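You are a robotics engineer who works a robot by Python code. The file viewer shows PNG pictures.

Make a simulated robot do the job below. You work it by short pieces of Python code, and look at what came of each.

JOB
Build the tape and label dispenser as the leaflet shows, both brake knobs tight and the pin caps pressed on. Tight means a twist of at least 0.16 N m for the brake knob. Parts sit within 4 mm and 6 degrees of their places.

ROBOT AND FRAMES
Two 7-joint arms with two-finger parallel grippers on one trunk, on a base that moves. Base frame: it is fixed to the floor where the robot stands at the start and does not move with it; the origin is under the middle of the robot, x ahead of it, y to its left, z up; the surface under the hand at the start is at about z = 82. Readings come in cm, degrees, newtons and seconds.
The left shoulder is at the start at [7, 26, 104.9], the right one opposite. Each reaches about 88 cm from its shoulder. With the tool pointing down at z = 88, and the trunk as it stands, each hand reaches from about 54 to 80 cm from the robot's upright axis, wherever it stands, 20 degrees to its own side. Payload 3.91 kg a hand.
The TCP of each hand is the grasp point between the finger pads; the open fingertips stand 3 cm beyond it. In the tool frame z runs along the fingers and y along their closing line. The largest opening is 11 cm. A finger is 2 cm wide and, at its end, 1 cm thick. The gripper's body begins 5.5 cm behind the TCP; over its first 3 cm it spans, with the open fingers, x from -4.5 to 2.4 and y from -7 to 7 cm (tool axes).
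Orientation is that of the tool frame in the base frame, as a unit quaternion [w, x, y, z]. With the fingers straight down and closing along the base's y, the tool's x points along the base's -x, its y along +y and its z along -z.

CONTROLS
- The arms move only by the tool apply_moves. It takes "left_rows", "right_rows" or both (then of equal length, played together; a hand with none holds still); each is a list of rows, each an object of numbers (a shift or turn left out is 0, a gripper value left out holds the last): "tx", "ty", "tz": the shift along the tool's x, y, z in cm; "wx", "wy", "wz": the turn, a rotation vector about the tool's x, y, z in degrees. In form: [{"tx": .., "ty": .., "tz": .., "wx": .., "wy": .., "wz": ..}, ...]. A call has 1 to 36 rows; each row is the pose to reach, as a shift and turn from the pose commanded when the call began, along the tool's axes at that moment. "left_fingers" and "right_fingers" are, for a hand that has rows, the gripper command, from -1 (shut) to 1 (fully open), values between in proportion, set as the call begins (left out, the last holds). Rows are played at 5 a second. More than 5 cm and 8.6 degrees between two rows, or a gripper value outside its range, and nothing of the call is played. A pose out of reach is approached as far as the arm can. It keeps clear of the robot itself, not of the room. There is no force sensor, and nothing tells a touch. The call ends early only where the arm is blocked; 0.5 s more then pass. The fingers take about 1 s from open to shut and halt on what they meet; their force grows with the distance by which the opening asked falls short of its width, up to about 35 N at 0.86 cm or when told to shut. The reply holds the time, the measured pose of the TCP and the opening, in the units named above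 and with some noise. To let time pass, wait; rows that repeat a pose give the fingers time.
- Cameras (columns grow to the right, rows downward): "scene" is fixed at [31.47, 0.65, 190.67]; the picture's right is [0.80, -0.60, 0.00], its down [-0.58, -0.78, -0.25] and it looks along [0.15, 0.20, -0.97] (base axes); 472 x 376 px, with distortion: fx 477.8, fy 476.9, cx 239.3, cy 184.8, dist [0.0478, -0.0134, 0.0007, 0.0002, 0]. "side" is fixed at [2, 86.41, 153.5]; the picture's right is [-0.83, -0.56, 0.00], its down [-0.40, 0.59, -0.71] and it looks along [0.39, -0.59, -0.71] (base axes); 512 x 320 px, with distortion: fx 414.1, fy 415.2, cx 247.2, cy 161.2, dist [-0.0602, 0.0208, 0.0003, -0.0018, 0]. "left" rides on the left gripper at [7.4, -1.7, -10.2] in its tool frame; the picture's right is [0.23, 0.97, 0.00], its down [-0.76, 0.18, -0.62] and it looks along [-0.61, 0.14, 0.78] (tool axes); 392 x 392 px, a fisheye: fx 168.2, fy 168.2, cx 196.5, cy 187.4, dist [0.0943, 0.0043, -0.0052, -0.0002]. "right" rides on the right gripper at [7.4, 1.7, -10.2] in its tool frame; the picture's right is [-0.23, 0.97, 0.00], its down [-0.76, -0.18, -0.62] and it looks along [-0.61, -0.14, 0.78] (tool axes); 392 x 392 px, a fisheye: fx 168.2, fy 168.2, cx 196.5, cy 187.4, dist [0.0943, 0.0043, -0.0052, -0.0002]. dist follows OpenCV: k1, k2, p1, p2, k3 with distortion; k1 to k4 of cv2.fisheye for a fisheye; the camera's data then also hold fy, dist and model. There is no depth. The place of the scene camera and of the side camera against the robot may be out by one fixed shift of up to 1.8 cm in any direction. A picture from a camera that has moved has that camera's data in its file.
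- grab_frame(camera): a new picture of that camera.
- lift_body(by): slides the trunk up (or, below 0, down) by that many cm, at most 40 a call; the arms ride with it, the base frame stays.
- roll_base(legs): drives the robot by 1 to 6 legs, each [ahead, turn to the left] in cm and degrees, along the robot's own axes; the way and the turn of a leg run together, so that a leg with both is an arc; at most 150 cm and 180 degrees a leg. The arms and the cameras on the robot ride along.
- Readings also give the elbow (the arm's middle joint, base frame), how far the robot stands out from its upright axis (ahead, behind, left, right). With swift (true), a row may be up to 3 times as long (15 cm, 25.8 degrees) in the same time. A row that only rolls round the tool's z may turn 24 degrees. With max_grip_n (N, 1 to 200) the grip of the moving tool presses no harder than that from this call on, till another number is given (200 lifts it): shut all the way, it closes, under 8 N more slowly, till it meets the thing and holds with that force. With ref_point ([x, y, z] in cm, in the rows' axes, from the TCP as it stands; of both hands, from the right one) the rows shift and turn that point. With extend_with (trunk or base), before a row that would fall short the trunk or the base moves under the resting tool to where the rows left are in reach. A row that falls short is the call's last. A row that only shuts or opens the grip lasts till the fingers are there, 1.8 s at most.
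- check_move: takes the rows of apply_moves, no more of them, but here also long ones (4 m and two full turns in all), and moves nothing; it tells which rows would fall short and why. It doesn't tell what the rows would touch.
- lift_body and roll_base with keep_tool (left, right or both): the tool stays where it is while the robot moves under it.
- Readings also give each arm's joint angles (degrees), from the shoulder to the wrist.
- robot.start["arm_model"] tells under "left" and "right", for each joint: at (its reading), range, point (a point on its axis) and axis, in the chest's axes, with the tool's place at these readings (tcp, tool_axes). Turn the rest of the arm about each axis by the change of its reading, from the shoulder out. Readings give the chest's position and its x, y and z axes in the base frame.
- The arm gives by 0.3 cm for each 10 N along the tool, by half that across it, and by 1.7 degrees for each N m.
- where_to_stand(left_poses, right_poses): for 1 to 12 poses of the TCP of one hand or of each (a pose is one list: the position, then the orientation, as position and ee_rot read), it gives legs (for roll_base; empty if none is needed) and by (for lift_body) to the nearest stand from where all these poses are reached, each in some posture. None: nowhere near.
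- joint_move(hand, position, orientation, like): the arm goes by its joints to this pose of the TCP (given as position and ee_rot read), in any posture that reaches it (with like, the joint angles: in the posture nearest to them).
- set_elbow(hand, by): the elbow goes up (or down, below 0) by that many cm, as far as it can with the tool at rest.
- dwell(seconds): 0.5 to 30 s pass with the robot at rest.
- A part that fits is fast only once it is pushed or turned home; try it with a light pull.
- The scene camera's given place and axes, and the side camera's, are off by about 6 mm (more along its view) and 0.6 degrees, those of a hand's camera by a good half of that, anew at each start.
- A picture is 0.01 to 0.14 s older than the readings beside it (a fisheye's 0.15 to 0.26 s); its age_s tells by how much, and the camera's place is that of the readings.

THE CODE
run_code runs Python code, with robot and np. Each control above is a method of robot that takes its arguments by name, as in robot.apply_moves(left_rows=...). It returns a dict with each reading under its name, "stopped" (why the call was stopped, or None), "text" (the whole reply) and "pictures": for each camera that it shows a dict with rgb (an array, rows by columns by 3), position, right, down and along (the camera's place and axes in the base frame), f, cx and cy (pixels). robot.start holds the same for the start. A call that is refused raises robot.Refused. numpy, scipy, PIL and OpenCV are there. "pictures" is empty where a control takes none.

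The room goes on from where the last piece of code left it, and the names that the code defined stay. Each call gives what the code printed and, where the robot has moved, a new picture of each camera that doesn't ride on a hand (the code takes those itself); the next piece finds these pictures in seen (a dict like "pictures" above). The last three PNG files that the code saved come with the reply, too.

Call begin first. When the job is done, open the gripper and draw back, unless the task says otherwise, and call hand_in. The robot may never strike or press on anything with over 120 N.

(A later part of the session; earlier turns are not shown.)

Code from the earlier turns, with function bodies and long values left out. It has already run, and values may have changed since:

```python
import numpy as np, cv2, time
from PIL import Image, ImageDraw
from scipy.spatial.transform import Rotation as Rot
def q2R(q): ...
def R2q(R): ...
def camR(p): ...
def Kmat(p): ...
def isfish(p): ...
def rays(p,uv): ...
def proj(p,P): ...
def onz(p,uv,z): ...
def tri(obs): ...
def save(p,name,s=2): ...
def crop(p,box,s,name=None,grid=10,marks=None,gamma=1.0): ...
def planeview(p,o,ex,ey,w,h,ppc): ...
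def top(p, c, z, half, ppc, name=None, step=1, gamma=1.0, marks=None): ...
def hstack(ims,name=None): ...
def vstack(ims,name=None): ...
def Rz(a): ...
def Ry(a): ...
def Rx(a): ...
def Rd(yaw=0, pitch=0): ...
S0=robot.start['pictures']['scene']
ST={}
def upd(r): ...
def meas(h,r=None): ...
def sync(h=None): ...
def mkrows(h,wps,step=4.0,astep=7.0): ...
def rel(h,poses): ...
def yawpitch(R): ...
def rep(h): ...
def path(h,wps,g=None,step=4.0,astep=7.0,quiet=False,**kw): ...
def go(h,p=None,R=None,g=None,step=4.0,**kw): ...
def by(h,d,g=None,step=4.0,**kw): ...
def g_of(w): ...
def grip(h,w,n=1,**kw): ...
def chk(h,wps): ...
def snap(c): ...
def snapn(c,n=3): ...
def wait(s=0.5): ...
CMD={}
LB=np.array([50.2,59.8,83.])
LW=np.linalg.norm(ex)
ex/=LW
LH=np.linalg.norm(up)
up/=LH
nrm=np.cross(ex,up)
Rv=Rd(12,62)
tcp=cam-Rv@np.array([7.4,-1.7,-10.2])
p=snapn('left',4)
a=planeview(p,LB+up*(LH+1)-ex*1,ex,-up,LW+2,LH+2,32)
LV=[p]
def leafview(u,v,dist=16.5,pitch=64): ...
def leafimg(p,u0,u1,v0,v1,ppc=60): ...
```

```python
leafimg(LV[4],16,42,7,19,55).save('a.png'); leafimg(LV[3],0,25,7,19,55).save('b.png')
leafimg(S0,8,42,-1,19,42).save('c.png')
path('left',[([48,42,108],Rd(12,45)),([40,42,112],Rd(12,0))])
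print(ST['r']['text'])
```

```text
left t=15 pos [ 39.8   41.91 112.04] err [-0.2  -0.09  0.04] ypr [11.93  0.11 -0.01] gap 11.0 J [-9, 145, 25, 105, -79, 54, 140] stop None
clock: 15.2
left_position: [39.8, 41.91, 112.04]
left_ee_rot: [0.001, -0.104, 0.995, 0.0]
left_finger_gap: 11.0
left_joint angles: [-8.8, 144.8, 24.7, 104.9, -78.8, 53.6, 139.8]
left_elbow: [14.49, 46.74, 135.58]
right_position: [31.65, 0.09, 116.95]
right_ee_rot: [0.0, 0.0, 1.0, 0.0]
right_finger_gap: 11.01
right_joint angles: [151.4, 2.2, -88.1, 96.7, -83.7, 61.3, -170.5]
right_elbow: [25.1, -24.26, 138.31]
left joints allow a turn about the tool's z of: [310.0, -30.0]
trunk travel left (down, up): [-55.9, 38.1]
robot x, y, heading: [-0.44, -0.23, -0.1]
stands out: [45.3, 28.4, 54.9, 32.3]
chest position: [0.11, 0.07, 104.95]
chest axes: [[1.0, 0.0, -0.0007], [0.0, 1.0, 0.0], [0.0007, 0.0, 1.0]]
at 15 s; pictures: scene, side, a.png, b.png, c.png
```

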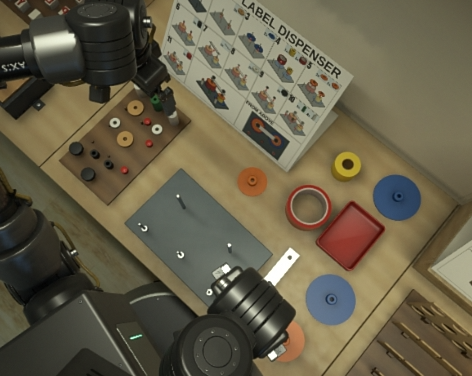

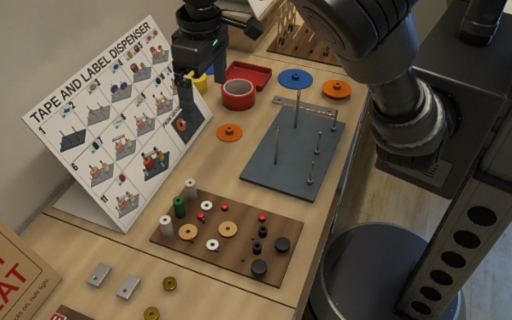

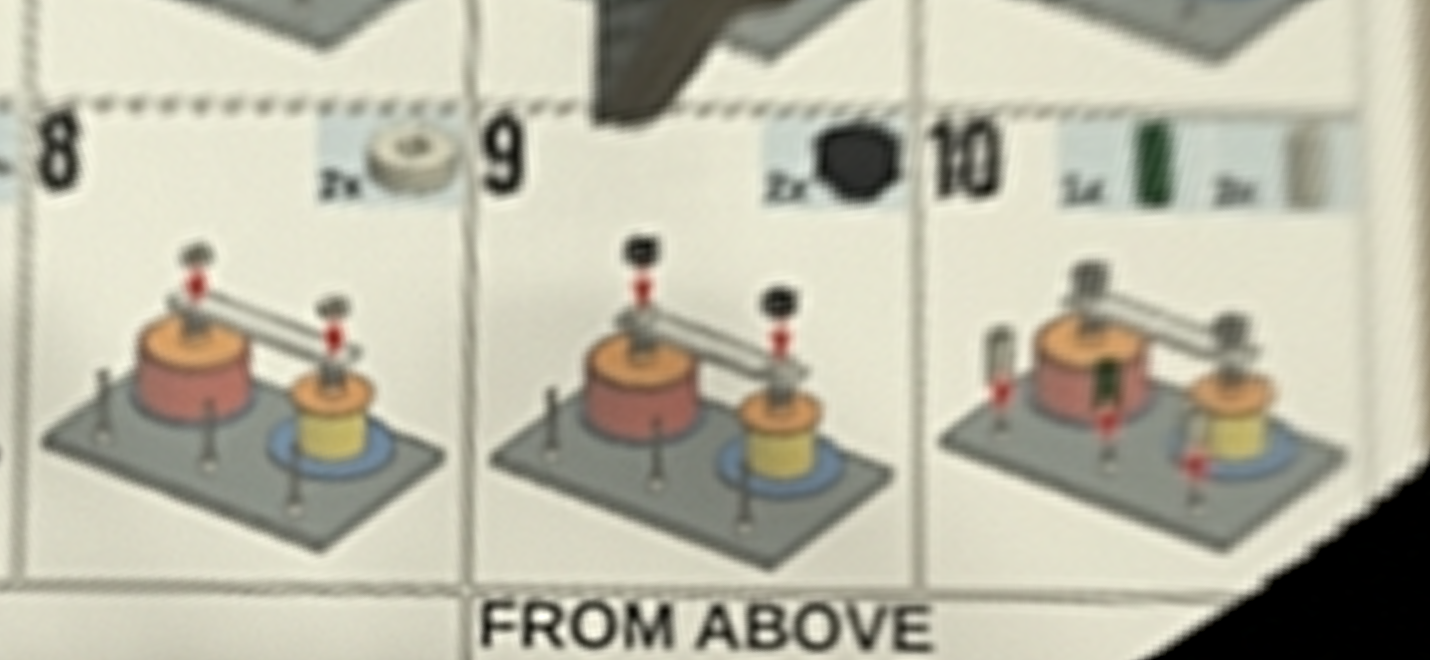

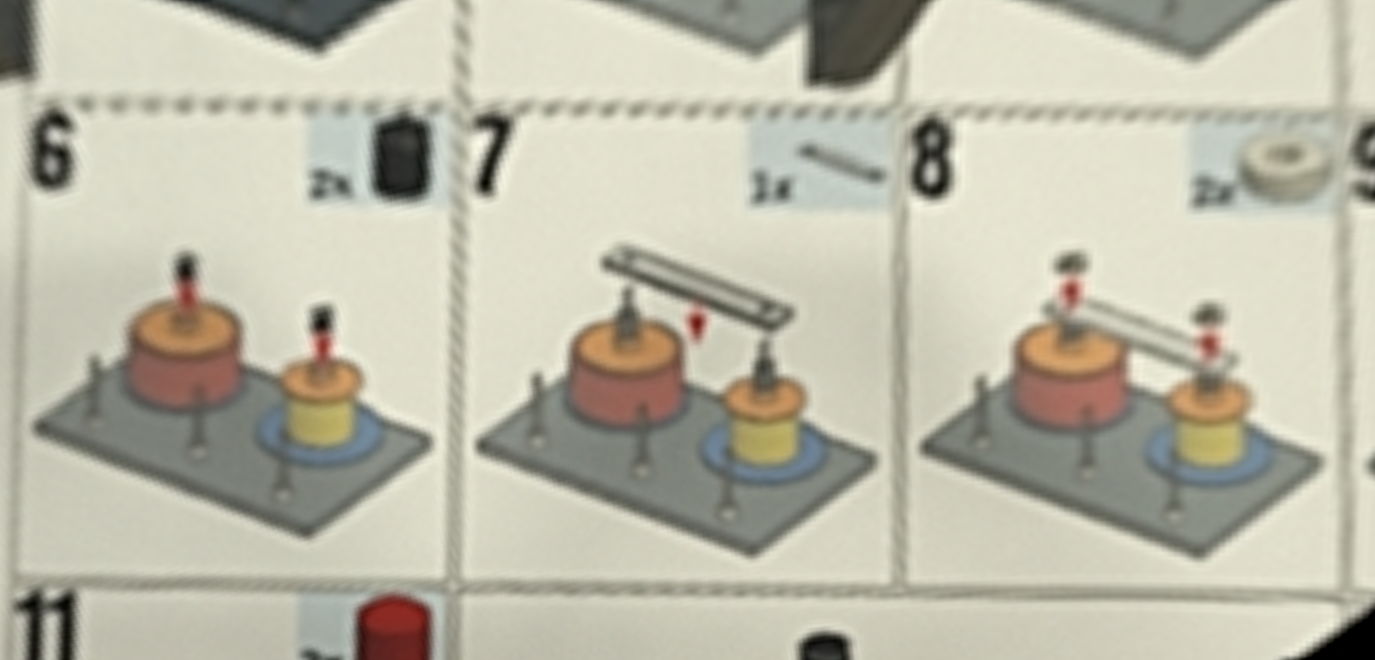

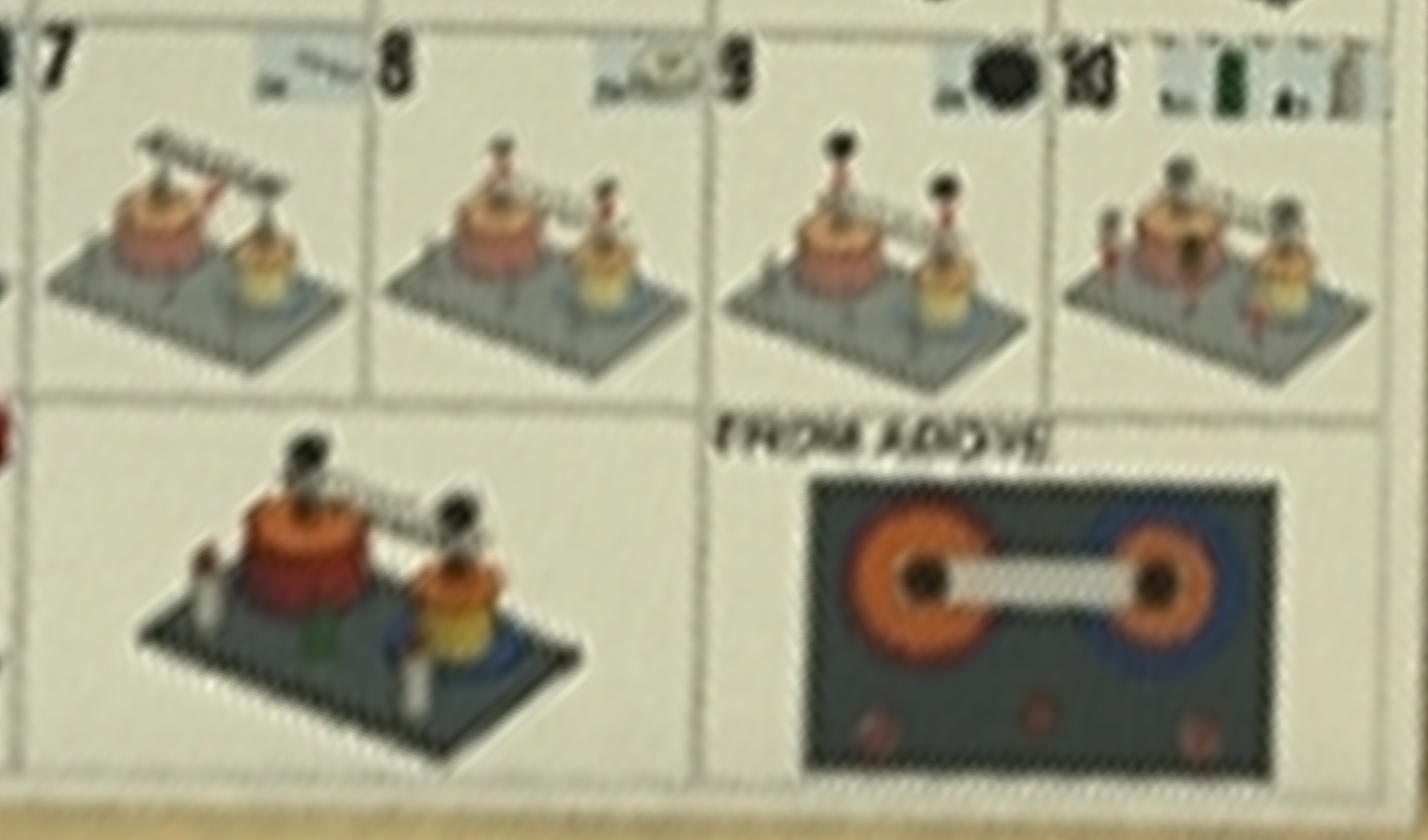

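```python
lib3=r'''
AM=robot.start['arm_model']
def rod(a,t):
    K=np.array([[0,-a[2],a[1]],[a[2],0,-a[0]],[-a[1],a[0],0]]); return np.eye(3)+np.sin(t)*K+(1-np.cos(t))*K@K
KM={h:dict(at=np.array(AM[h]['at']),pt=np.array(AM[h]['point']),ax=np.array(AM[h]['axis'])/np.linalg.norm(AM[h]['axis'],axis=1)[:,None],tcp=np.array(AM[h]['tcp']),T=np.array(AM[h]['tool_axes']).T,rg=np.array(AM[h]['range'])) for h in ('left','right')}
def fk(h,q,full=False):
    m=KM[h]; R=np.eye(3); t=np.zeros(3); pts=[]; axs=[]
    for i in range(7):
        pts.append(R@m['pt'][i]+t); axs.append(R@m['ax'][i])
        Ri=rod(m['ax'][i],np.radians(q[i]-m['at'][i])); ti=m['pt'][i]-Ri@m['pt'][i]
        t=R@ti+t; R=R@Ri
    p=R@m['tcp']+t; Rt=R@m['T']
    if full: return p,Rt,np.array(pts),np.array(axs)
    return p,Rt
def ik(h,p,R,q0,it=80,center=0.3):
    m=KM[h]; q=np.array(q0,float); lo,hi=m['rg'][:,0],m['rg'][:,1]; mid=(lo+hi)/2; hw=(hi-lo)/2
    for k in range(it):
        pp,RR,pts,axs=fk(h,q,True)
        e=np.r_[(p-pp)/30,Rot.from_matrix(R@RR.T).as_rotvec()]
        J=np.vstack([np.cross(axs,pp-pts).T/30,axs.T])
        Ji=J.T@np.linalg.inv(J@J.T+1e-4*np.eye(6))
        n=np.linalg.norm(e); dq=Ji@(e*min(1,0.4/(n+1e-9)))
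        if k<it-10:
            u=(q-mid)/hw; g=-center*np.sign(u)*np.abs(u)**5*0.3
            dq+= (np.eye(7)-Ji@J)@g
        q=np.clip(q+np.degrees(dq),lo,hi)
    pp,RR=fk(h,q); err=np.linalg.norm(p-pp)+30*np.linalg.norm(Rot.from_matrix(R@RR.T).as_rotvec())
    return q,err,np.min(np.minimum(q-lo,hi-q))
'''
open('lib3.py','w').write(lib3); exec(lib3)
r=ST['r']
for h in('left','right'):
    p,R=fk(h,r[h+'_joint angles']); print(p+r['chest position'],r[h+'_position'])
rng=np.random.default_rng(0)
def best(h,p,R,n=8):
    out=[]
    for i in range(n):
        q0=rng.uniform(KM[h]['rg'][:,0],KM[h]['rg'][:,1])*0.8
        q,e,mg=ik(h,p,R,q0,60,1.0)
        if e<0.1: out.append((mg,q))
    out.sort(key=lambda t:-t[0]); return out
t0=time.time()
for dz in (0,15,30,38):
  for x in (35,50,65):
    for y in (0,25):
        o=best('left',np.array([x,y,88-104.9-dz]),Rd(0),8)
        print(dz,x,y,[(round(m),q.round().astype(int).tolist(),fk('left',q,True)[2][3].round().tolist()) for m,q in o[:1]])
print(time.time()-t0)
```

```text
[ 39.97  42.09 112.14] [39.8, 41.91, 112.04]
[ 31.8    0.14 117.07] [31.65, 0.09, 116.95]
0 35 0 [(21, [122, -2, -104, 123, -59, 19, -144], [39.0, 22.0, 20.0])]
0 35 25 []
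0 50 0 []
0 50 25 [(7, [118, 33, -115, 110, -74, 19, 165], [37.0, 44.0, 15.0])]
0 65 0 []
0 65 25 [(7, [111, 16, -122, 61, -77, 30, 133], [42.0, 34.0, 12.0])]
15 35 0 [(16, [100, -7, -114, 118, -63, -2, -148], [44.0, 19.0, 6.0])]
15 35 25 []
15 50 0 []
15 50 25 [(11, [95, 34, -110, 106, -72, 0, 161], [40.0, 45.0, 2.0])]
15 65 0 [(3, [53, -20, -16, 51, 5, -107, 20], [37.0, 12.0, -19.0])]
15 65 25 [(9, [92, 18, -110, 56, -75, 12, 130], [44.0, 35.0, 0.0])]
30 35 0 [(9, [79, -7, -122, 101, -61, -17, -163], [43.0, 19.0, -9.0])]
30 35 25 [(4, [67, 39, -106, 119, -71, -31, 168], [35.0, 48.0, -13.0])]
30 50 0 [(10, [25, -12, -37, 77, 23, -105, 15], [25.0, 16.0, -32.0])]
30 50 25 [(14, [70, 32, -98, 88, -70, -17, 144], [38.0, 44.0, -12.0])]
30 65 0 []
30 65 25 [(27, [50, 6, -4, 36, -57, -82, 55], [38.0, 30.0, -22.0])]
38 35 0 [(17, [4, -4, -42, 92, -3, -98, 45], [12.0, 21.0, -37.0])]
38 35 25 [(15, [-7, 8, -18, 108, 35, -100, -16], [6.0, 31.0, -38.0])]
38 50 0 [(14, [33, -9, -30, 51, -60, -80, 89], [30.0, 18.0, -29.0])]
38 50 25 [(19, [16, -1, 9, 79, -40, -96, 31], [20.0, 26.0, -36.0])]
38 65 0 []
38 65 25 [(23, [47, 2, -5, 25, -17, -71, 19], [37.0, 27.0, -23.0])]
6.535070419311523
at 15 s; pictures: none, as the robot has not moved
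```

```python
t0=time.time()
for dz in (28,37):
  for z in (86,102):
    print('dz',dz,'z',z,' y=',(-10,0,10,20,30,40))
    for x in (35,42,49,56,63,70,77):
        row=[]
        for y in (-10,0,10,20,30,40):
            q,e,mg=ik('left',np.array([x,y,z-104.9-dz]),Rd(0),[30,10,-20,60,0,-85,0],50,1.0)
            row.append('%3d(e%3d)'%(mg,fk('left',q,True)[2][3][2]+104.9+dz) if e<0.1 else '    -    ')
        print(x,' '.join(row))
print(time.time()-t0)
```

```text
dz 28 z 86  y= (-10, 0, 10, 20, 30, 40)
35   6(e 98)   1(e 96)   0(e 95)   0(e 95)   0(e 95)   0(e 95)
42   5(e100)   4(e 97)   2(e 96)   0(e 95)   0(e 95)   1(e 95)
49   1(e103)   9(e100)   5(e 98)   4(e 97)   4(e 97)   5(e 97)
56     -       7(e103)  11(e101)   9(e 99)   9(e 99)  11(e100)
63     -       6(e112)  12(e106)  18(e104)  18(e104)  21(e105)
70     -         -         -       9(e117)  13(e116)     -    
77     -         -         -         -         -         -    
dz 28 z 102  y= (-10, 0, 10, 20, 30, 40)
35     -         -         -         -         -         -    
42     -         -         -         -         -         -    
49     -         -         -         -         -         -    
56     -         -         -         -         -         -    
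63     -       2(e112)     -         -         -         -    
70     -         -      10(e116)   6(e114)   6(e113)   9(e115)
77     -         -         -         -         -         -    
dz 37 z 86  y= (-10, 0, 10, 20, 30, 40)
35   8(e106)  18(e104)  17(e103)  17(e104)  17(e104)  17(e103)
42   4(e109)  14(e106)  18(e104)  17(e104)  17(e104)  18(e104)
49   1(e114)  10(e108)  16(e106)  20(e105)  20(e105)  21(e106)
56     -       8(e114)  15(e110)  20(e108)  25(e108)  28(e109)
63     -         -      11(e119)  21(e115)  27(e115)  22(e118)
70     -         -         -         -         -         -    
77     -         -         -         -         -         -    
dz 37 z 102  y= (-10, 0, 10, 20, 30, 40)
35     -         -         -         -         -         -    
42     -         -         -         -         -         -    
49   1(e113)     -         -         -         -         -    
56     -       5(e113)   0(e111)     -         -       0(e110)
63     -       4(e119)   9(e115)   6(e114)   6(e114)   8(e115)
70     -         -      12(e126)  19(e121)  20(e121)  25(e124)
77     -         -         -         -         -         -    
4.135177850723267
at 15 s; pictures: none, as the robot has not moved
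```

```python
t0=time.time()
def smin(h,q):
    pp,RR,pts,axs=fk(h,q,True); J=np.vstack([np.cross(axs,pp-pts).T/30,axs.T]); return np.linalg.svd(J)[1][-1]
for dz in (0,10,20,30):
  for z in (86,102):
    print('dz',dz,'z',z,' y=',(-10,0,10,20,30,40))
    for x in (35,42,49,56,63,70,77):
        row=[]
        for y in (-10,0,10,20,30,40):
            q,e,mg=ik('left',np.array([x,y,z-104.9-dz]),Rd(-30),[105,15,-110,95,-60,10,150],50,1.0)
            if e>0.1 or mg<5:
                q2,e2,mg2=ik('left',np.array([x,y,z-104.9-dz]),Rd(60),[105,15,-110,95,-60,10,100],50,1.0)
                if e2<0.1 and (e>0.1 or mg2>mg): q,e,mg=q2,e2,mg2
            row.append('%3d(%4d,%.2f)'%(mg,q[6],smin('left',q)) if e<0.1 else '       -      ')
        print(x,' '.join(row))
print(time.time()-t0)
```

```text
dz 0 z 86  y= (-10, 0, 10, 20, 30, 40)
35        -              -              -              -              -         1( 129,0.40)
42   5( 166,0.37)   2( 169,0.43)   5( 166,0.45)  14( 157,0.44)  10( 141,0.44)   4( 120,0.44)
49   6( 151,0.29)  13( 154,0.38)  14( 151,0.42)  13( 143,0.43)  10( 129,0.43)   6( 111,0.42)
56        -        11( 138,0.29)  13( 136,0.35)  12( 129,0.38)  10( 117,0.38)   7( 102,0.35)
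63        -         7( 121,0.14)  11( 120,0.23)  11( 114,0.27)   9( 104,0.27)   7(  89,0.24)
70        -              -              -         3( 101,0.11)   3(  90,0.11)        -      
77        -              -              -              -              -              -      
dz 0 z 102  y= (-10, 0, 10, 20, 30, 40)
35        -              -              -         7( 164,0.42)   5( 145,0.40)        -      
42   9( 159,0.29)   8( 163,0.37)  12( 159,0.40)  11( 149,0.41)   6( 133,0.41)   0( 112,0.40)
49   3( 144,0.21)  12( 147,0.30)  12( 144,0.35)  10( 135,0.37)   6( 121,0.37)   1( 103,0.35)
56        -        11( 131,0.20)  11( 129,0.27)   9( 121,0.30)   6( 109,0.30)   2(  92,0.27)
63        -              -         7( 114,0.16)   8( 105,0.18)   6(  93,0.17)        -      
70        -              -              -              -              -              -      
77        -              -              -              -              -              -      
dz 10 z 86  y= (-10, 0, 10, 20, 30, 40)
35        -              -              -         2( 169,0.36)   2( 150,0.36)   6( 126,0.39)
42   7( 163,0.37)   4( 167,0.43)   7( 164,0.44)  15( 154,0.43)  12( 138,0.43)   8( 118,0.44)
49   6( 147,0.29)  12( 151,0.38)  14( 149,0.42)  14( 140,0.44)  12( 127,0.44)  10( 110,0.43)
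56        -        11( 135,0.29)  13( 134,0.36)  13( 127,0.38)  12( 115,0.39)  11( 100,0.36)
63        -         7( 117,0.12)  11( 117,0.23)  12( 112,0.28)  11( 102,0.28)  10(  88,0.25)
70        -              -              -         9(  99,0.09)  10(  89,0.09)        -      
77        -              -              -              -              -              -      
dz 10 z 102  y= (-10, 0, 10, 20, 30, 40)
35        -              -              -         0( 171,0.42)        -              -      
42   6( 165,0.35)   3( 168,0.41)   6( 165,0.44)  14( 155,0.45)   9( 140,0.44)   2( 119,0.43)
49   6( 150,0.27)  13( 153,0.36)  14( 150,0.40)  12( 142,0.42)   9( 128,0.42)   4( 110,0.40)
56        -        11( 137,0.27)  12( 135,0.33)  11( 128,0.36)   9( 116,0.36)   5( 100,0.33)
63        -         5( 123,0.14)  10( 118,0.21)  10( 113,0.25)   8( 102,0.25)   5(  86,0.21)
70        -              -              -              -              -              -      
77        -              -              -              -              -              -      
dz 20 z 86  y= (-10, 0, 10, 20, 30, 40)
35   2( 169,0.40)        -         0( 171,0.39)  11( 160,0.35)  12( 140,0.34)  12( 116,0.37)
42   6( 154,0.35)  11( 158,0.42)  13( 155,0.43)  14( 145,0.42)  14( 130,0.42)  13( 110,0.43)
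49   4( 137,0.26)  11( 143,0.37)  13( 141,0.42)  14( 133,0.43)  14( 120,0.43)  14( 103,0.42)
56        -        10( 126,0.26)  13( 126,0.34)  14( 120,0.37)  14( 109,0.37)  14(  94,0.35)
63        -         2( 119,0.09)  11( 107,0.18)  13( 104,0.24)  13(  95,0.25)  13(  81,0.20)
70        -              -              -              -              -              -      
77        -              -              -              -              -              -      
dz 20 z 102  y= (-10, 0, 10, 20, 30, 40)
35        -              -              -         0( 171,0.39)        -         3( 128,0.40)
42   5( 166,0.37)   2( 169,0.43)   5( 166,0.45)  15( 156,0.44)  11( 140,0.43)   5( 120,0.44)
49   6( 150,0.30)  13( 154,0.38)  14( 151,0.42)  14( 142,0.44)  11( 129,0.44)   8( 111,0.42)
56        -        11( 138,0.29)  13( 136,0.36)  13( 129,0.38)  11( 117,0.38)   9( 102,0.36)
63        -         7( 119,0.14)  11( 119,0.24)  11( 114,0.28)  10( 104,0.28)   8(  89,0.24)
70        -              -              -         7( 100,0.10)   8(  89,0.10)        -      
77        -              -              -              -              -              -      
dz 30 z 86  y= (-10, 0, 10, 20, 30, 40)
35   5( 151,0.37)   9( 157,0.42)  12( 154,0.38)  14( 142,0.34)  17( 123,0.34)  21( 102,0.37)
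42   6( 134,0.29)  10( 143,0.39)  13( 140,0.42)  15( 131,0.42)  17( 116,0.42)  20(  98,0.43)
49   1( 107,0.16)  11( 127,0.31)  14( 127,0.38)  16( 119,0.41)  18( 107,0.41)  20(  92,0.39)
56        -        11( 103,0.15)  14( 110,0.27)  16( 106,0.32)  18(  96,0.32)  19(  83,0.29)
63        -              -        12( 106,0.07)  16(  86,0.12)  17(  78,0.13)  22(  72,0.07)
70        -              -              -              -              -              -      
77        -              -              -              -              -              -      
dz 30 z 102  y= (-10, 0, 10, 20, 30, 40)
35        -              -              -         5( 166,0.36)   5( 147,0.35)   8( 122,0.38)
42   6( 160,0.37)   7( 164,0.43)  10( 161,0.44)  14( 151,0.43)  13( 135,0.42)  10( 115,0.43)
49   5( 144,0.28)  12( 149,0.38)  14( 146,0.42)  14( 138,0.44)  13( 125,0.44)  11( 108,0.43)
56        -        11( 133,0.28)  13( 132,0.35)  13( 125,0.38)  13( 113,0.38)  12(  98,0.36)
63        -         5( 115,0.10)  11( 114,0.22)  12( 110,0.27)  12( 100,0.27)  11(  86,0.24)
70        -              -              -         6( 102,0.09)   8(  91,0.09)        -      
77        -              -              -              -              -              -      
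11.155812978744507
at 15 s; pictures: none, as the robot has not moved
```

```python
r=upd(robot.lift_body(by=22)); print(r['text'])
r=upd(robot.roll_base(legs=[[-6,0],[0,15]])); print(r['text']); sync()
def chest():
    r=ST['r']; return np.array(r['chest position']),np.array(r['chest axes']).T
def ikw(h,p,R,q0=None):
    c,A=chest()
    if q0 is None: q0=ST['r'][h+'_joint angles']
    return ik(h,A.T@(np.array(p,float)-c),A.T@R,q0,80,1.0)
QL=[105,15,-110,95,-60,10,150]; QR=[105,15,-110,95,-60,10,-150]
for p in ([34,30,108],[34.6,26.3,98],[34.6,26.3,86],[37,11.5,98],[37,11.5,86],[33,49,86],[39.5,54,86]):
    for yaw in (-30,-60,-80):
        q,e,m=ikw('left',p,Rd(yaw),QL); print(p,yaw,q.round(),round(e,2),round(m))
```

```text
clock: 18.5
left_position: [39.82, 42.17, 133.84]
left_ee_rot: [0.0, -0.104, 0.995, 0.001]
left_finger_gap: 11.0
left_joint angles: [-8.7, 145.0, 24.3, 105.2, -78.3, 53.6, 140.0]
left_elbow: [14.22, 46.65, 157.8]
right_position: [31.57, 0.08, 138.83]
right_ee_rot: [0.0, 0.0, 1.0, 0.0]
right_finger_gap: 11.01
right_joint angles: [151.2, 2.2, -87.8, 96.8, -83.8, 61.1, -170.4]
right_elbow: [25.12, -24.2, 160.39]
trunk travel left (down, up): [-77.9, 16.1]
robot x, y, heading: [-0.44, -0.23, -0.1]
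stands out: [45.2, 28.4, 54.9, 32.3]
chest position: [0.05, 0.12, 126.8]
chest axes: [[1.0, 0.0, -0.0002], [0.0, 1.0, -0.0003], [0.0002, 0.0003, 1.0]]
clock: 21.1
left_position: [21.54, 50.87, 133.88]
left_ee_rot: [0.001, -0.232, 0.973, 0.002]
left_finger_gap: 11.0
left_joint angles: [-8.6, 145.1, 24.2, 105.1, -78.3, 53.7, 139.9]
left_elbow: [-4.4, 48.78, 157.85]
right_position: [24.56, 8.33, 138.98]
right_ee_rot: [0.001, -0.13, 0.992, 0.0]
right_finger_gap: 11.01
right_joint angles: [151.4, 2.2, -87.9, 96.7, -83.8, 61.3, -170.6]
right_elbow: [24.32, -17.35, 160.18]
trunk travel left (down, up): [-77.8, 16.2]
robot x, y, heading: [-6.2, 0.0, 14.9]
stands out: [45.2, 28.4, 54.8, 32.3]
chest position: [-5.96, -0.02, 126.77]
chest axes: [[0.9662, 0.2578, -0.0001], [-0.2578, 0.9662, 0.0001], [0.0001, -0.0001, 1.0]]
[34, 30, 108] -30 [ 117.   26. -114.  118.  -69.   16.  135.] 0.0 15
[34, 30, 108] -60 [ 117.   26. -114.  118.  -68.   16.  105.] 0.0 16
[34, 30, 108] -80 [ 118.   26. -115.  118.  -68.   16.   85.] 0.0 16
[34.6, 26.3, 98] -30 [ 102.   21. -113.  114.  -68.    3.  137.] 0.0 16
[34.6, 26.3, 98] -60 [ 103.   20. -114.  114.  -67.    3.  107.] 0.0 17
[34.6, 26.3, 98] -80 [ 103.   20. -115.  114.  -67.    3.   87.] 0.0 17
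[34.6, 26.3, 86] -30 [  84.   20. -111.  103.  -68.  -11.  127.] 0.0 16
[34.6, 26.3, 86] -60 [  84.   20. -113.  104.  -67.  -11.   98.] 0.0 17
[34.6, 26.3, 86] -80 [  85.   20. -113.  104.  -67.  -11.   78.] 0.0 17
[37, 11.5, 98] -30 [ 101.   -1. -109.  102.  -69.    6.  147.] 0.0 15
[37, 11.5, 98] -60 [ 102.   -2. -111.  102.  -66.    7.  118.] 0.0 18
[37, 11.5, 98] -80 [ 102.   -2. -112.  102.  -66.    8.   98.] 0.0 18
[37, 11.5, 86] -30 [  82.   -2. -110.   90.  -71.   -8.  137.] 0.0 13
[37, 11.5, 86] -60 [  84.   -2. -112.   91.  -68.   -7.  108.] 0.0 16
[37, 11.5, 86] -80 [  84.   -2. -112.   91.  -68.   -6.   88.] 0.0 16
[33, 49, 86] -30 [  81.   47. -106.   93.  -68.   -7.   90.] 0.0 16
[33, 49, 86] -60 [  81.   47. -106.   93.  -68.   -7.   60.] 0.0 16
[33, 49, 86] -80 [  81.   47. -106.   93.  -68.   -7.   40.] 0.0 16
[39.5, 54, 86] -30 [  81.   40. -105.   68.  -68.    1.   75.] 0.0 16
[39.5, 54, 86] -60 [  81.   40. -106.   68.  -68.    1.   45.] 0.0 16
[39.5, 54, 86] -80 [  81.   40. -106.   68.  -68.    1.   25.] 0.0 16
at 21 s; pictures: scene, side
```

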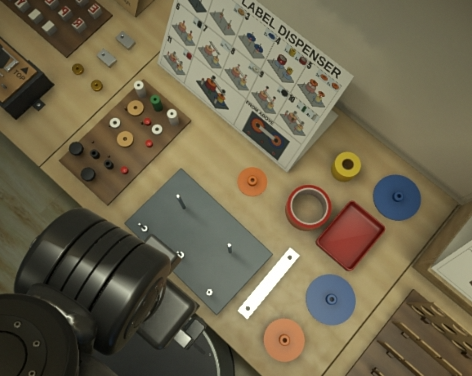

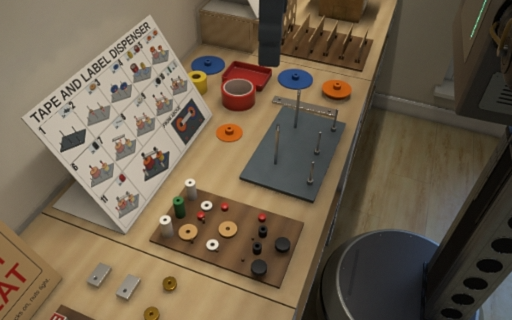

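```python
S1=snapn('scene',6); D1=snapn('side',6)
def jmove(h,p,R,like):
    q,e,m=ikw(h,p,R,like); print('plan',q.round(),round(e,2),round(m))
    r=upd(robot.joint_move(hand=h,position=[float(v) for v in p],orientation=R2q(R),like=[float(v) for v in q]))
    CMD[h]=(np.array(p,float),R); rep(h); return r
jmove('right',[45,-22,122],Rd(45),QR)
jmove('left',[36,36,122],Rd(-35),QL)
print(ST['r']['text'])
top(S1,(45,22),82.3,(33,45),15,'t.png',step=5)
```

```text
plan [ 153.   39. -142.  118.  -65.   37. -172.] 32.47 0
Traceback (most recent call last):
  File "code12", line 7, in <module>
    jmove('right',[45,-22,122],Rd(45),QR)
    ~~~~~^^^^^^^^^^^^^^^^^^^^^^^^^^^^^^^^
  File "code12", line 5, in jmove
    r=upd(robot.joint_move(hand=h,position=[float(v) for v in p],orientation=R2q(R),like=[float(v) for v in q]))
          ~~~~~~~~~~~~~~~~^^^^^^^^^^^^^^^^^^^^^^^^^^^^^^^^^^^^^^^^^^^^^^^^^^^^^^^^^^^^^^^^^^^^^^^^^^^^^^^^^^^^^
Refused: it found no way there; nothing moved
at 21 s; pictures: scene, side
```

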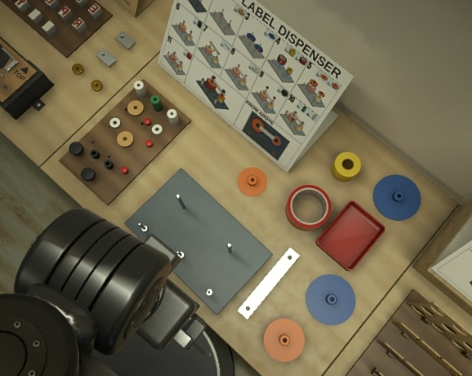

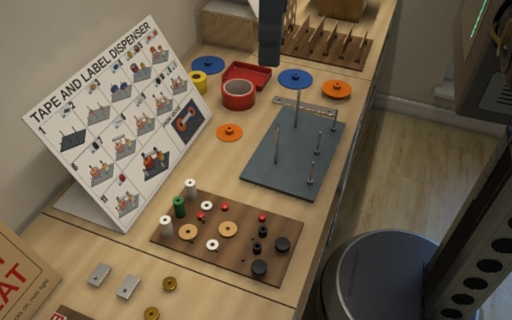

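```python
QR=[105,15,-110,95,-60,10,150]
for p in ([42,-12,118],[45,-10,115],[40,-20,115]):
  for yaw in (60,90,-20):
    q,e,m=ikw('right',p,Rd(yaw),QR if yaw>0 else [120,10,-110,95,-70,20,-150]); print(p,yaw,q.round(),round(e,2),round(m))
for p in ([36,36,115],[36,36,110]):
    q,e,m=ikw('left',p,Rd(-35),QL); print(p,q.round(),round(e,2),round(m))
```

```text
[42, -12, 118] 60 [ 133.   35. -114.  124.  -72.   30.  131.] 0.0 12
[42, -12, 118] 90 [ 134.   35. -115.  124.  -72.   30.  101.] 0.0 12
[42, -12, 118] -20 [ 134.   34. -116.  124.  -71.   30. -149.] 0.0 13
[45, -10, 115] 60 [ 128.   31. -116.  117.  -71.   26.  128.] 0.0 13
[45, -10, 115] 90 [ 128.   31. -116.  117.  -71.   26.   98.] 0.0 13
[45, -10, 115] -20 [ 129.   31. -118.  117.  -69.   26. -152.] 0.0 15
[40, -20, 115] 60 [ 134.   48. -117.  134.  -76.   26.  127.] 0.0 8
[40, -20, 115] 90 [ 134.   48. -117.  134.  -76.   26.   97.] 0.0 8
[40, -20, 115] -20 [ 134.   48. -117.  134.  -76.   26. -153.] 0.0 8
[36, 36, 115] [ 127.   31. -118.  110.  -72.   27.  115.] 0.0 12
[36, 36, 110] [ 120.   32. -117.  111.  -71.   20.  117.] 0.0 13
at 21 s; pictures: none, as the robot has not moved
```

```python
chk('right',[([36,2,130],Rd(0)),([43,-14,120],Rd(-25))])
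path('right',[([36,2,130],Rd(0)),([43,-14,120],Rd(-25))])
jmove('left',[36,38,116],Rd(-35),QL)
print(ST['r']['text'])
top(S1,(45,22),82.3,(33,45),15,'t.png',step=5)
```

```text
every row is in reach
right t=24 pos [ 42.61 -13.99 119.97] err [-0.39  0.01 -0.03] ypr [-25.29  -0.11  -0.03] gap 11.01 J [139, 36, -120, 122, -71, 33, -149] stop None
plan [ 128.   32. -120.  108.  -73.   28.  111.] 0.0 11
Traceback (most recent call last):
  File "code14", line 4, in <module>
    jmove('left',[36,38,116],Rd(-35),QL)
    ~~~~~^^^^^^^^^^^^^^^^^^^^^^^^^^^^^^^
  File "code12", line 5, in jmove
    r=upd(robot.joint_move(hand=h,position=[float(v) for v in p],orientation=R2q(R),like=[float(v) for v in q]))
          ~~~~~~~~~~~~~~~~^^^^^^^^^^^^^^^^^^^^^^^^^^^^^^^^^^^^^^^^^^^^^^^^^^^^^^^^^^^^^^^^^^^^^^^^^^^^^^^^^^^^^
Refused: it found no way there; nothing moved
at 24 s; pictures: scene, side
```

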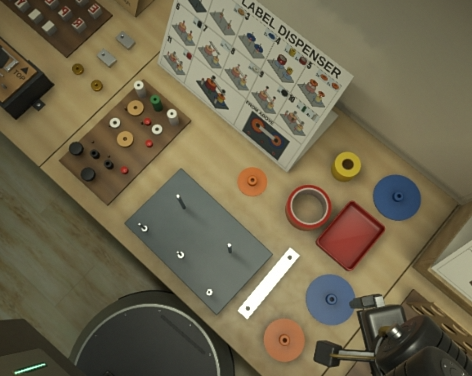

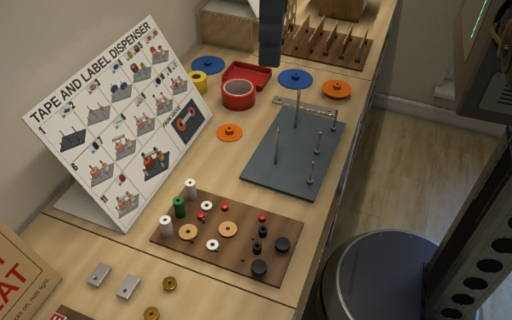

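```python
S1=snapn('scene',6)
c,A=chest()
qa=np.array(ST['r']['left_joint angles']); qb=ikw('left',[36,38,116],Rd(-35),QL)[0]
for s in np.linspace(0,1,9):
    q=qa+(qb-qa)*s; p,R,pts,_=fk('left',q,True); print(round(s,2),q.round(),A@p+c,yawpitch(A@R),'elbow',A@pts[3]+c)
p=snap('left'); save(p,'l.png',2)
```

```text
0.0 [ -9. 145.  24. 105. -78.  54. 140.] [ 21.62  50.95 133.93] [26.87  0.22  0.05] elbow [ -4.01  48.85 157.74]
0.12 [  9. 131.   6. 105. -78.  50. 136.] [ 14.62  58.76 131.3 ] [ 35.98   3.92 -12.6 ] elbow [-13.93  54.2  151.99]
0.25 [ 26. 117. -12. 106. -77.  47. 133.] [ 11.64  61.74 124.2 ] [ 38.59   3.38 -26.1 ] elbow [-19.    58.73 142.95]
0.38 [ 43. 103. -30. 106. -76.  44. 129.] [ 14.11  59.99 116.51] [ 34.18   1.86 -37.67] elbow [-18.11  62.27 133.59]
0.5 [ 60.  89. -48. 106. -76.  41. 126.] [ 20.16  54.49 111.43] [ 21.58   4.29 -44.81] elbow [-11.96  64.43 126.95]
0.62 [ 77.  74. -66. 107. -75.  38. 122.] [ 26.56  47.11 109.74] [  2.7   11.23 -44.67] elbow [ -2.74  64.74 125.14]
0.75 [ 94.  60. -84. 107. -74.  34. 119.] [ 31.22  40.43 110.31] [-15.17  13.23 -35.94] elbow [  6.59  62.73 128.69]
0.88 [ 111.   46. -102.  107.  -74.   31.  115.] [ 34.07  36.94 112.13] [-27.49   8.23 -20.25] elbow [ 13.33  58.17 136.52]
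1.0 [ 128.   32. -120.  108.  -73.   28.  111.] [ 36.  38. 116.] [-35.   0.   0.] elbow [ 15.73  51.15 146.42]
at 24 s; pictures: l.png
```

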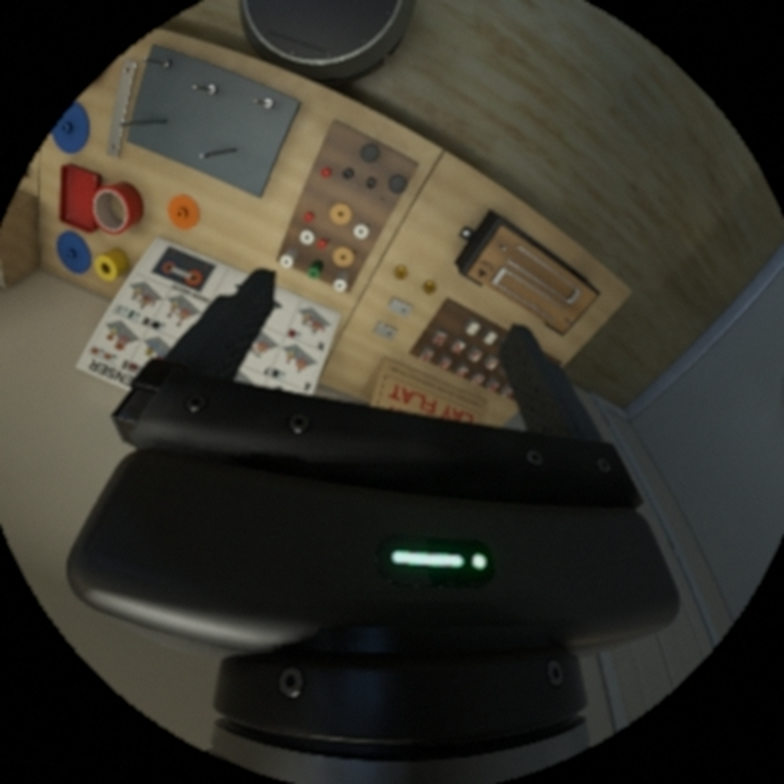

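```python
q=qa+(qb-qa)*0.66; p,R=fk('left',q)
r=upd(robot.joint_move(hand='left',position=(A@p+c).tolist(),orientation=R2q(A@R),like=q.tolist())); sync('left'); rep('left')
jmove('left',[36,38,114],Rd(-35),QL)
print(ST['r']['text'])
top(S1,(45,22),82.3,(33,45),15,'t.png',step=5)
p=snapn('left'); save(p,'l.png',2)
```

```text
left t=27 pos [ 28.13  45.08 109.75] err [0. 0. 0.] ypr [ -2.82  12.69 -42.88] gap 11.0 J [81, 70, -69, 107, -76, 37, 121] stop None
plan [ 126.   33. -119.  108.  -73.   26.  112.] 0.0 11
left t=30 pos [ 35.97  38.1  114.02] err [-0.03  0.1   0.02] ypr [-34.69   0.08   0.14] gap 11.0 J [127, 32, -121, 109, -71, 26, 113] stop None
clock: 29.5
left_position: [35.97, 38.1, 114.02]
left_ee_rot: [0.001, 0.298, 0.954, 0.001]
left_finger_gap: 11.0
left_joint angles: [126.8, 32.3, -121.1, 108.7, -70.8, 25.6, 112.7]
left_elbow: [16.1, 51.3, 145.46]
right_position: [42.64, -13.95, 119.94]
right_ee_rot: [0.0, 0.218, 0.976, -0.001]
right_finger_gap: 11.01
right_joint angles: [139.3, 35.8, -120.5, 121.9, -70.3, 33.5, -148.7]
right_elbow: [34.24, -37.03, 150.14]
trunk travel left (down, up): [-77.8, 16.2]
robot x, y, heading: [-6.2, 0.0, 15.0]
stands out: [56.5, 28.4, 51.7, 53.7]
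chest position: [-5.95, 0.01, 126.72]
chest axes: [[0.9661, 0.258, -0.0002], [-0.258, 0.9661, 0.0], [0.0002, 0.0001, 1.0]]
at 30 s; pictures: scene, side, t.png, l.png
```

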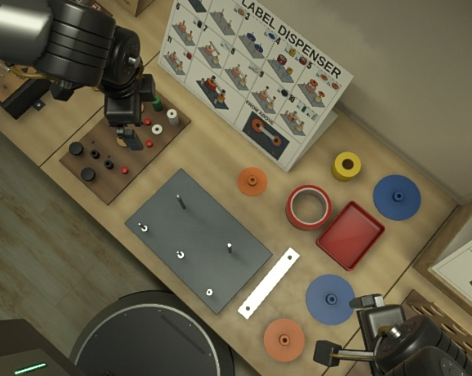

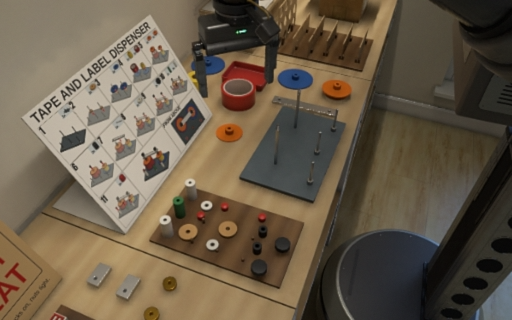

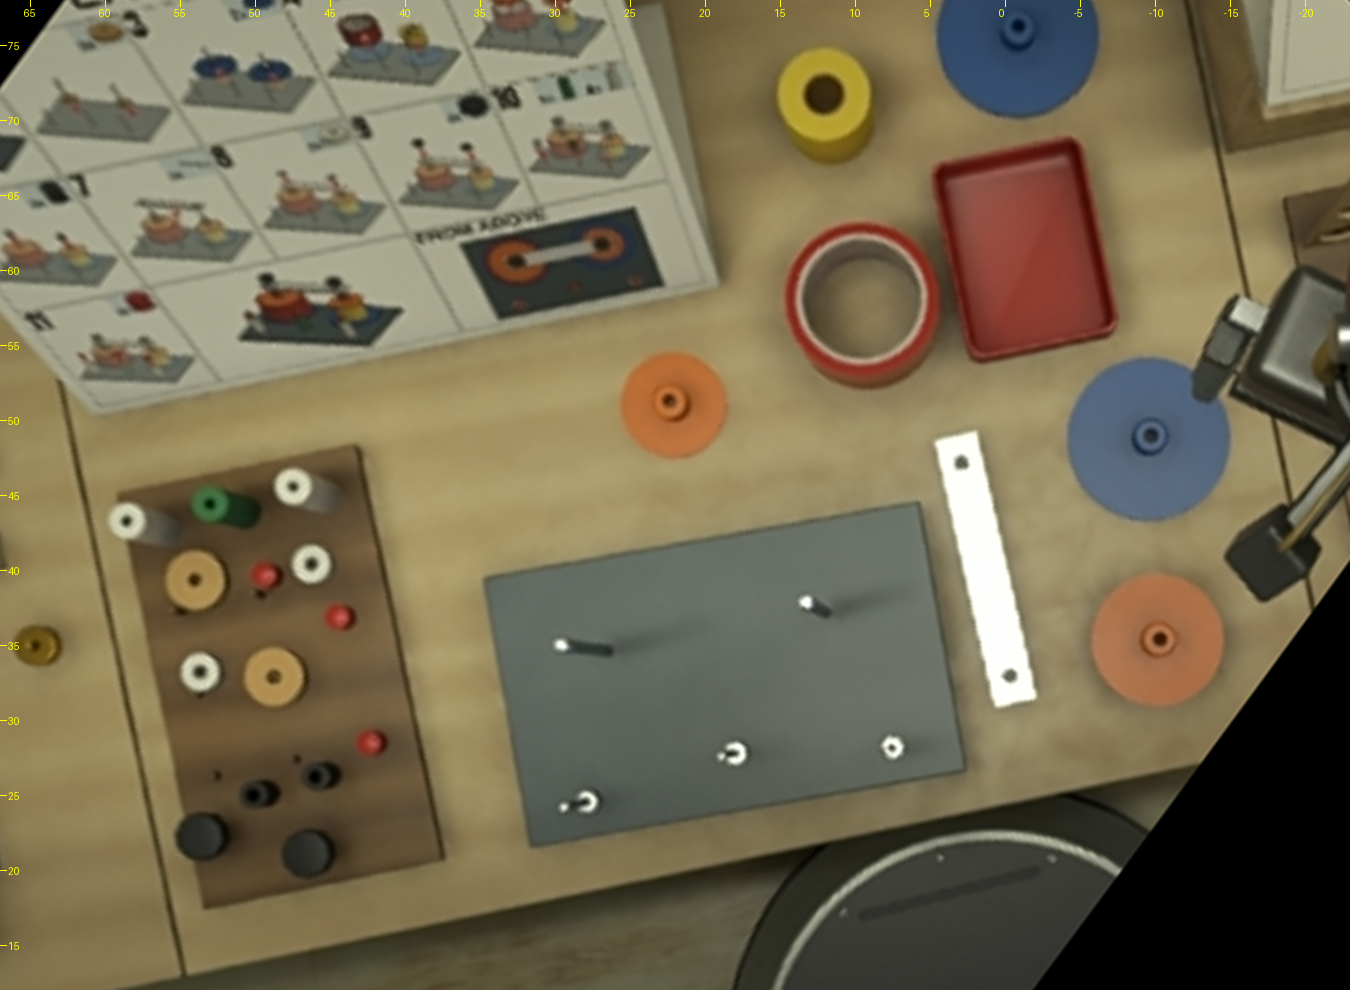

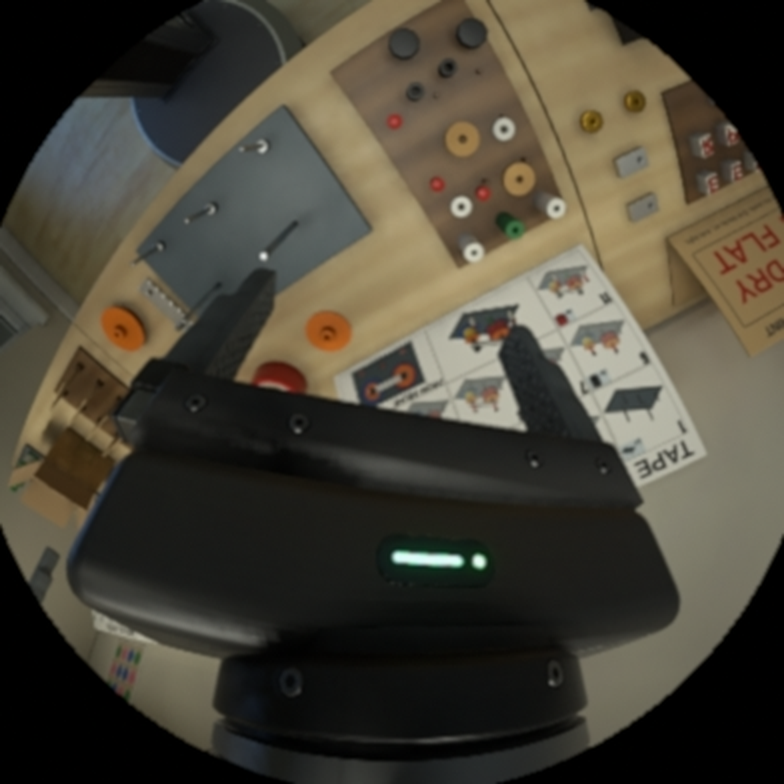

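```python
print(tri([(S1,[178.3,196.5]),(D1,[277.7,125.5])]), tri([(S1,[229.3,245]),(D1,[299,90])]), tri([(S1,[140.7,224.5]),(D1,[312.7,162])]))
VIEWS=[]
def view(h,n=3,tag=''):
    r=wait(0.5); p=snapn(h,n); p['h']=h; p['cmd']=(CMD[h][0].copy(),CMD[h][1].copy()); p['meas']=meas(h); p['J']=np.array(r[h+'_joint angles']); p['chest']=chest(); p['gap']=r[h+'_finger_gap']; p['tag']=tag; p['clock']=r['clock']
    VIEWS.append(p); return p
poses=[([36,48,102],-35),([38,46,96],-80),([34,48,96],-20),([36,48,96],30),([32,44,100],-125),([36,34,103],-80),([36,26,102],-35),([36,20,102],-80),([33,18,102],-130),([38,13,102],-45),([40,24,102],-170)]
for p_,yaw in poses:
    q,e,m=ikw('left',p_,Rd(yaw)); print(p_,yaw,q.round(),round(e,2),round(m))
```

```text
(array([34.71, 25.8 , 95.75]), [0.13, 0.13]) (array([37.23, 11.64, 95.72]), [0.149, 0.149]) (array([25.08, 26.81, 90.86]), [0.135, 0.135])
[36, 48, 102] -35 [ 109.   44. -118.   99.  -73.   11.   94.] 0.0 11
[38, 46, 96] -80 [  99.   40. -115.   94.  -70.    5.   49.] 0.0 14
[34, 48, 96] -20 [  99.   47. -114.  101.  -72.    3.  109.] 0.0 12
[36, 48, 96] 30 [  96.   45. -110.   96.  -74.    3.  156.] 0.0 10
[32, 44, 100] -125 [ 107.   45. -117.  113.  -72.    5.   15.] 0.0 12
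[36, 34, 103] -80 [ 110.   30. -116.  112.  -69.   10.   75.] 0.0 15
[36, 26, 102] -35 [ 108.   19. -113.  113.  -68.    9.  132.] 0.0 16
[36, 20, 102] -80 [ 109.   11. -113.  112.  -66.   10.   94.] 0.0 18
[33, 18, 102] -130 [ 109.    9. -112.  118.  -65.    8.   52.] 0.0 19
[38, 13, 102] -45 [ 107.    1. -110.  102.  -67.   12.  131.] 0.0 17
[40, 24, 102] -170 [ 108.   14. -115.  103.  -66.   13.   -7.] 0.0 18
at 30 s; pictures: none, as the robot has not moved
```

```python
for p_,yaw in poses:
    go('left',p_,Rd(yaw)); view('left')
ims=[Image.fromarray(v['rgb'][:230].astype(np.uint8)) for v in VIEWS]
vstack([hstack(ims[i:i+4]) for i in range(0,11,4)],'a.png')
for v in VIEWS:
    p,R=v['meas']; print(R.T@(v['position']-p), np.degrees(Rot.from_matrix(R.T@camR(v).T).as_rotvec()), 'fk-meas',v['chest'][1]@fk('left',v['J'])[0]+v['chest'][0]-p,'cmd-meas',v['cmd'][0]-p, v['chest'][0])
```

```text
left t=31 pos [ 35.82  48.15 101.97] err [-0.18  0.15 -0.03] ypr [-34.69   0.11   0.03] gap 11.0 J [114, 42, -128, 100, -65, 13, 96] stop None
left t=33 pos [38.06 45.93 95.99] err [ 0.06 -0.07 -0.01] ypr [-79.86  -0.1   -0.23] gap 11.0 J [103, 37, -124, 94, -64, 9, 51] stop None
left t=36 pos [34.1  47.98 95.96] err [ 0.1  -0.02 -0.04] ypr [-19.92  -0.15   0.21] gap 11.0 J [101, 46, -117, 101, -70, 4, 109] stop None
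left t=38 pos [36.04 48.06 96.01] err [0.04 0.06 0.01] ypr [29.91 -0.11  0.03] gap 11.0 J [98, 44, -113, 96, -72, 4, 156] stop None
left t=44 pos [ 31.85  43.94 100.01] err [-0.15 -0.06  0.01] ypr [-124.97   -0.2     0.11] gap 11.0 J [110, 44, -124, 113, -67, 6, 16] stop None
left t=46 pos [ 36.26  33.84 103.14] err [ 0.26 -0.16  0.14] ypr [-80.02   0.     0.  ] gap 11.0 J [109, 30, -114, 111, -70, 10, 74] stop None
left t=49 pos [ 36.13  25.98 102.01] err [ 0.13 -0.02  0.01] ypr [-34.91  -0.18   0.18] gap 11.0 J [107, 19, -112, 112, -70, 9, 131] stop None
left t=51 pos [ 36.09  19.87 101.85] err [ 0.09 -0.13 -0.15] ypr [-80.02   0.     0.  ] gap 11.0 J [109, 11, -113, 111, -65, 10, 94] stop None
left t=54 pos [ 33.09  17.91 102.03] err [ 0.09 -0.09  0.03] ypr [-130.1    -0.21    0.1 ] gap 11.0 J [110, 8, -114, 118, -62, 8, 52] stop None
left t=57 pos [ 38.07  12.9  102.  ] err [ 0.07 -0.1   0.  ] ypr [-44.77  -0.11  -0.04] gap 11.0 J [106, 1, -108, 101, -70, 12, 130] stop None
left t=62 pos [ 39.97  23.93 101.88] err [-0.03 -0.07 -0.12] ypr [-170.24    0.12    0.1 ] gap 11.0 J [114, 10, -126, 104, -54, 16, -4] stop None
[  7.54  -1.76 -10.27] [-32.48 -25.91  73.88] fk-meas [ 0.01 -0.13 -0.01] cmd-meas [ 0.19 -0.25  0.01] [ -6.    -0.08 126.86]
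[  7.54  -1.79 -10.36] [-32.52 -25.69  73.74] fk-meas [ 0.   -0.01  0.02] cmd-meas [-0.06  0.05  0.  ] [ -6.06  -0.06 126.91]
[  7.44  -1.65 -10.29] [-32.52 -25.67  73.7 ] fk-meas [0.03 0.15 0.17] cmd-meas [-0.12  0.02  0.04] [ -6.04   0.04 126.88]
[  7.4   -1.73 -10.2 ] [-32.4  -25.71  73.75] fk-meas [-0.07 -0.12  0.07] cmd-meas [-0.02 -0.05 -0.01] [ -6.13  -0.07 126.72]
[  7.49  -1.72 -10.26] [-32.66 -25.95  73.77] fk-meas [-0.09 -0.04  0.12] cmd-meas [0.14 0.04 0.03] [ -6.19  -0.04 127.13]
[  7.57  -1.78 -10.32] [-32.49 -25.65  73.64] fk-meas [-0.09  0.1   0.01] cmd-meas [-0.23  0.18 -0.09] [ -6.07  -0.03 126.74]
[  7.46  -1.83 -10.23] [-32.43 -25.86  73.84] fk-meas [-0.   -0.03  0.06] cmd-meas [-0.11 -0.01 -0.01] [ -6.03  -0.01 126.65]
[  7.49  -1.73 -10.38] [-32.66 -25.68  73.82] fk-meas [0.01 0.05 0.07] cmd-meas [-0.09  0.1   0.15] [ -6.04  -0.02 126.68]
[  7.32  -1.94 -10.2 ] [-32.57 -25.86  73.76] fk-meas [-0.16  0.04  0.01] cmd-meas [-0.1   0.08 -0.01] [ -6.09  -0.   126.98]
[  7.39  -1.63 -10.29] [-32.5  -25.59  73.87] fk-meas [0.1  0.1  0.13] cmd-meas [-0.05  0.09  0.  ] [ -6.05  -0.04 126.77]
[  7.41  -1.84 -10.17] [-32.42 -25.81  73.66] fk-meas [-0.11 -0.   -0.15] cmd-meas [0.01 0.1  0.1 ] [ -6.12  -0.05 126.66]
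at 62 s; pictures: scene, side, a.png
```

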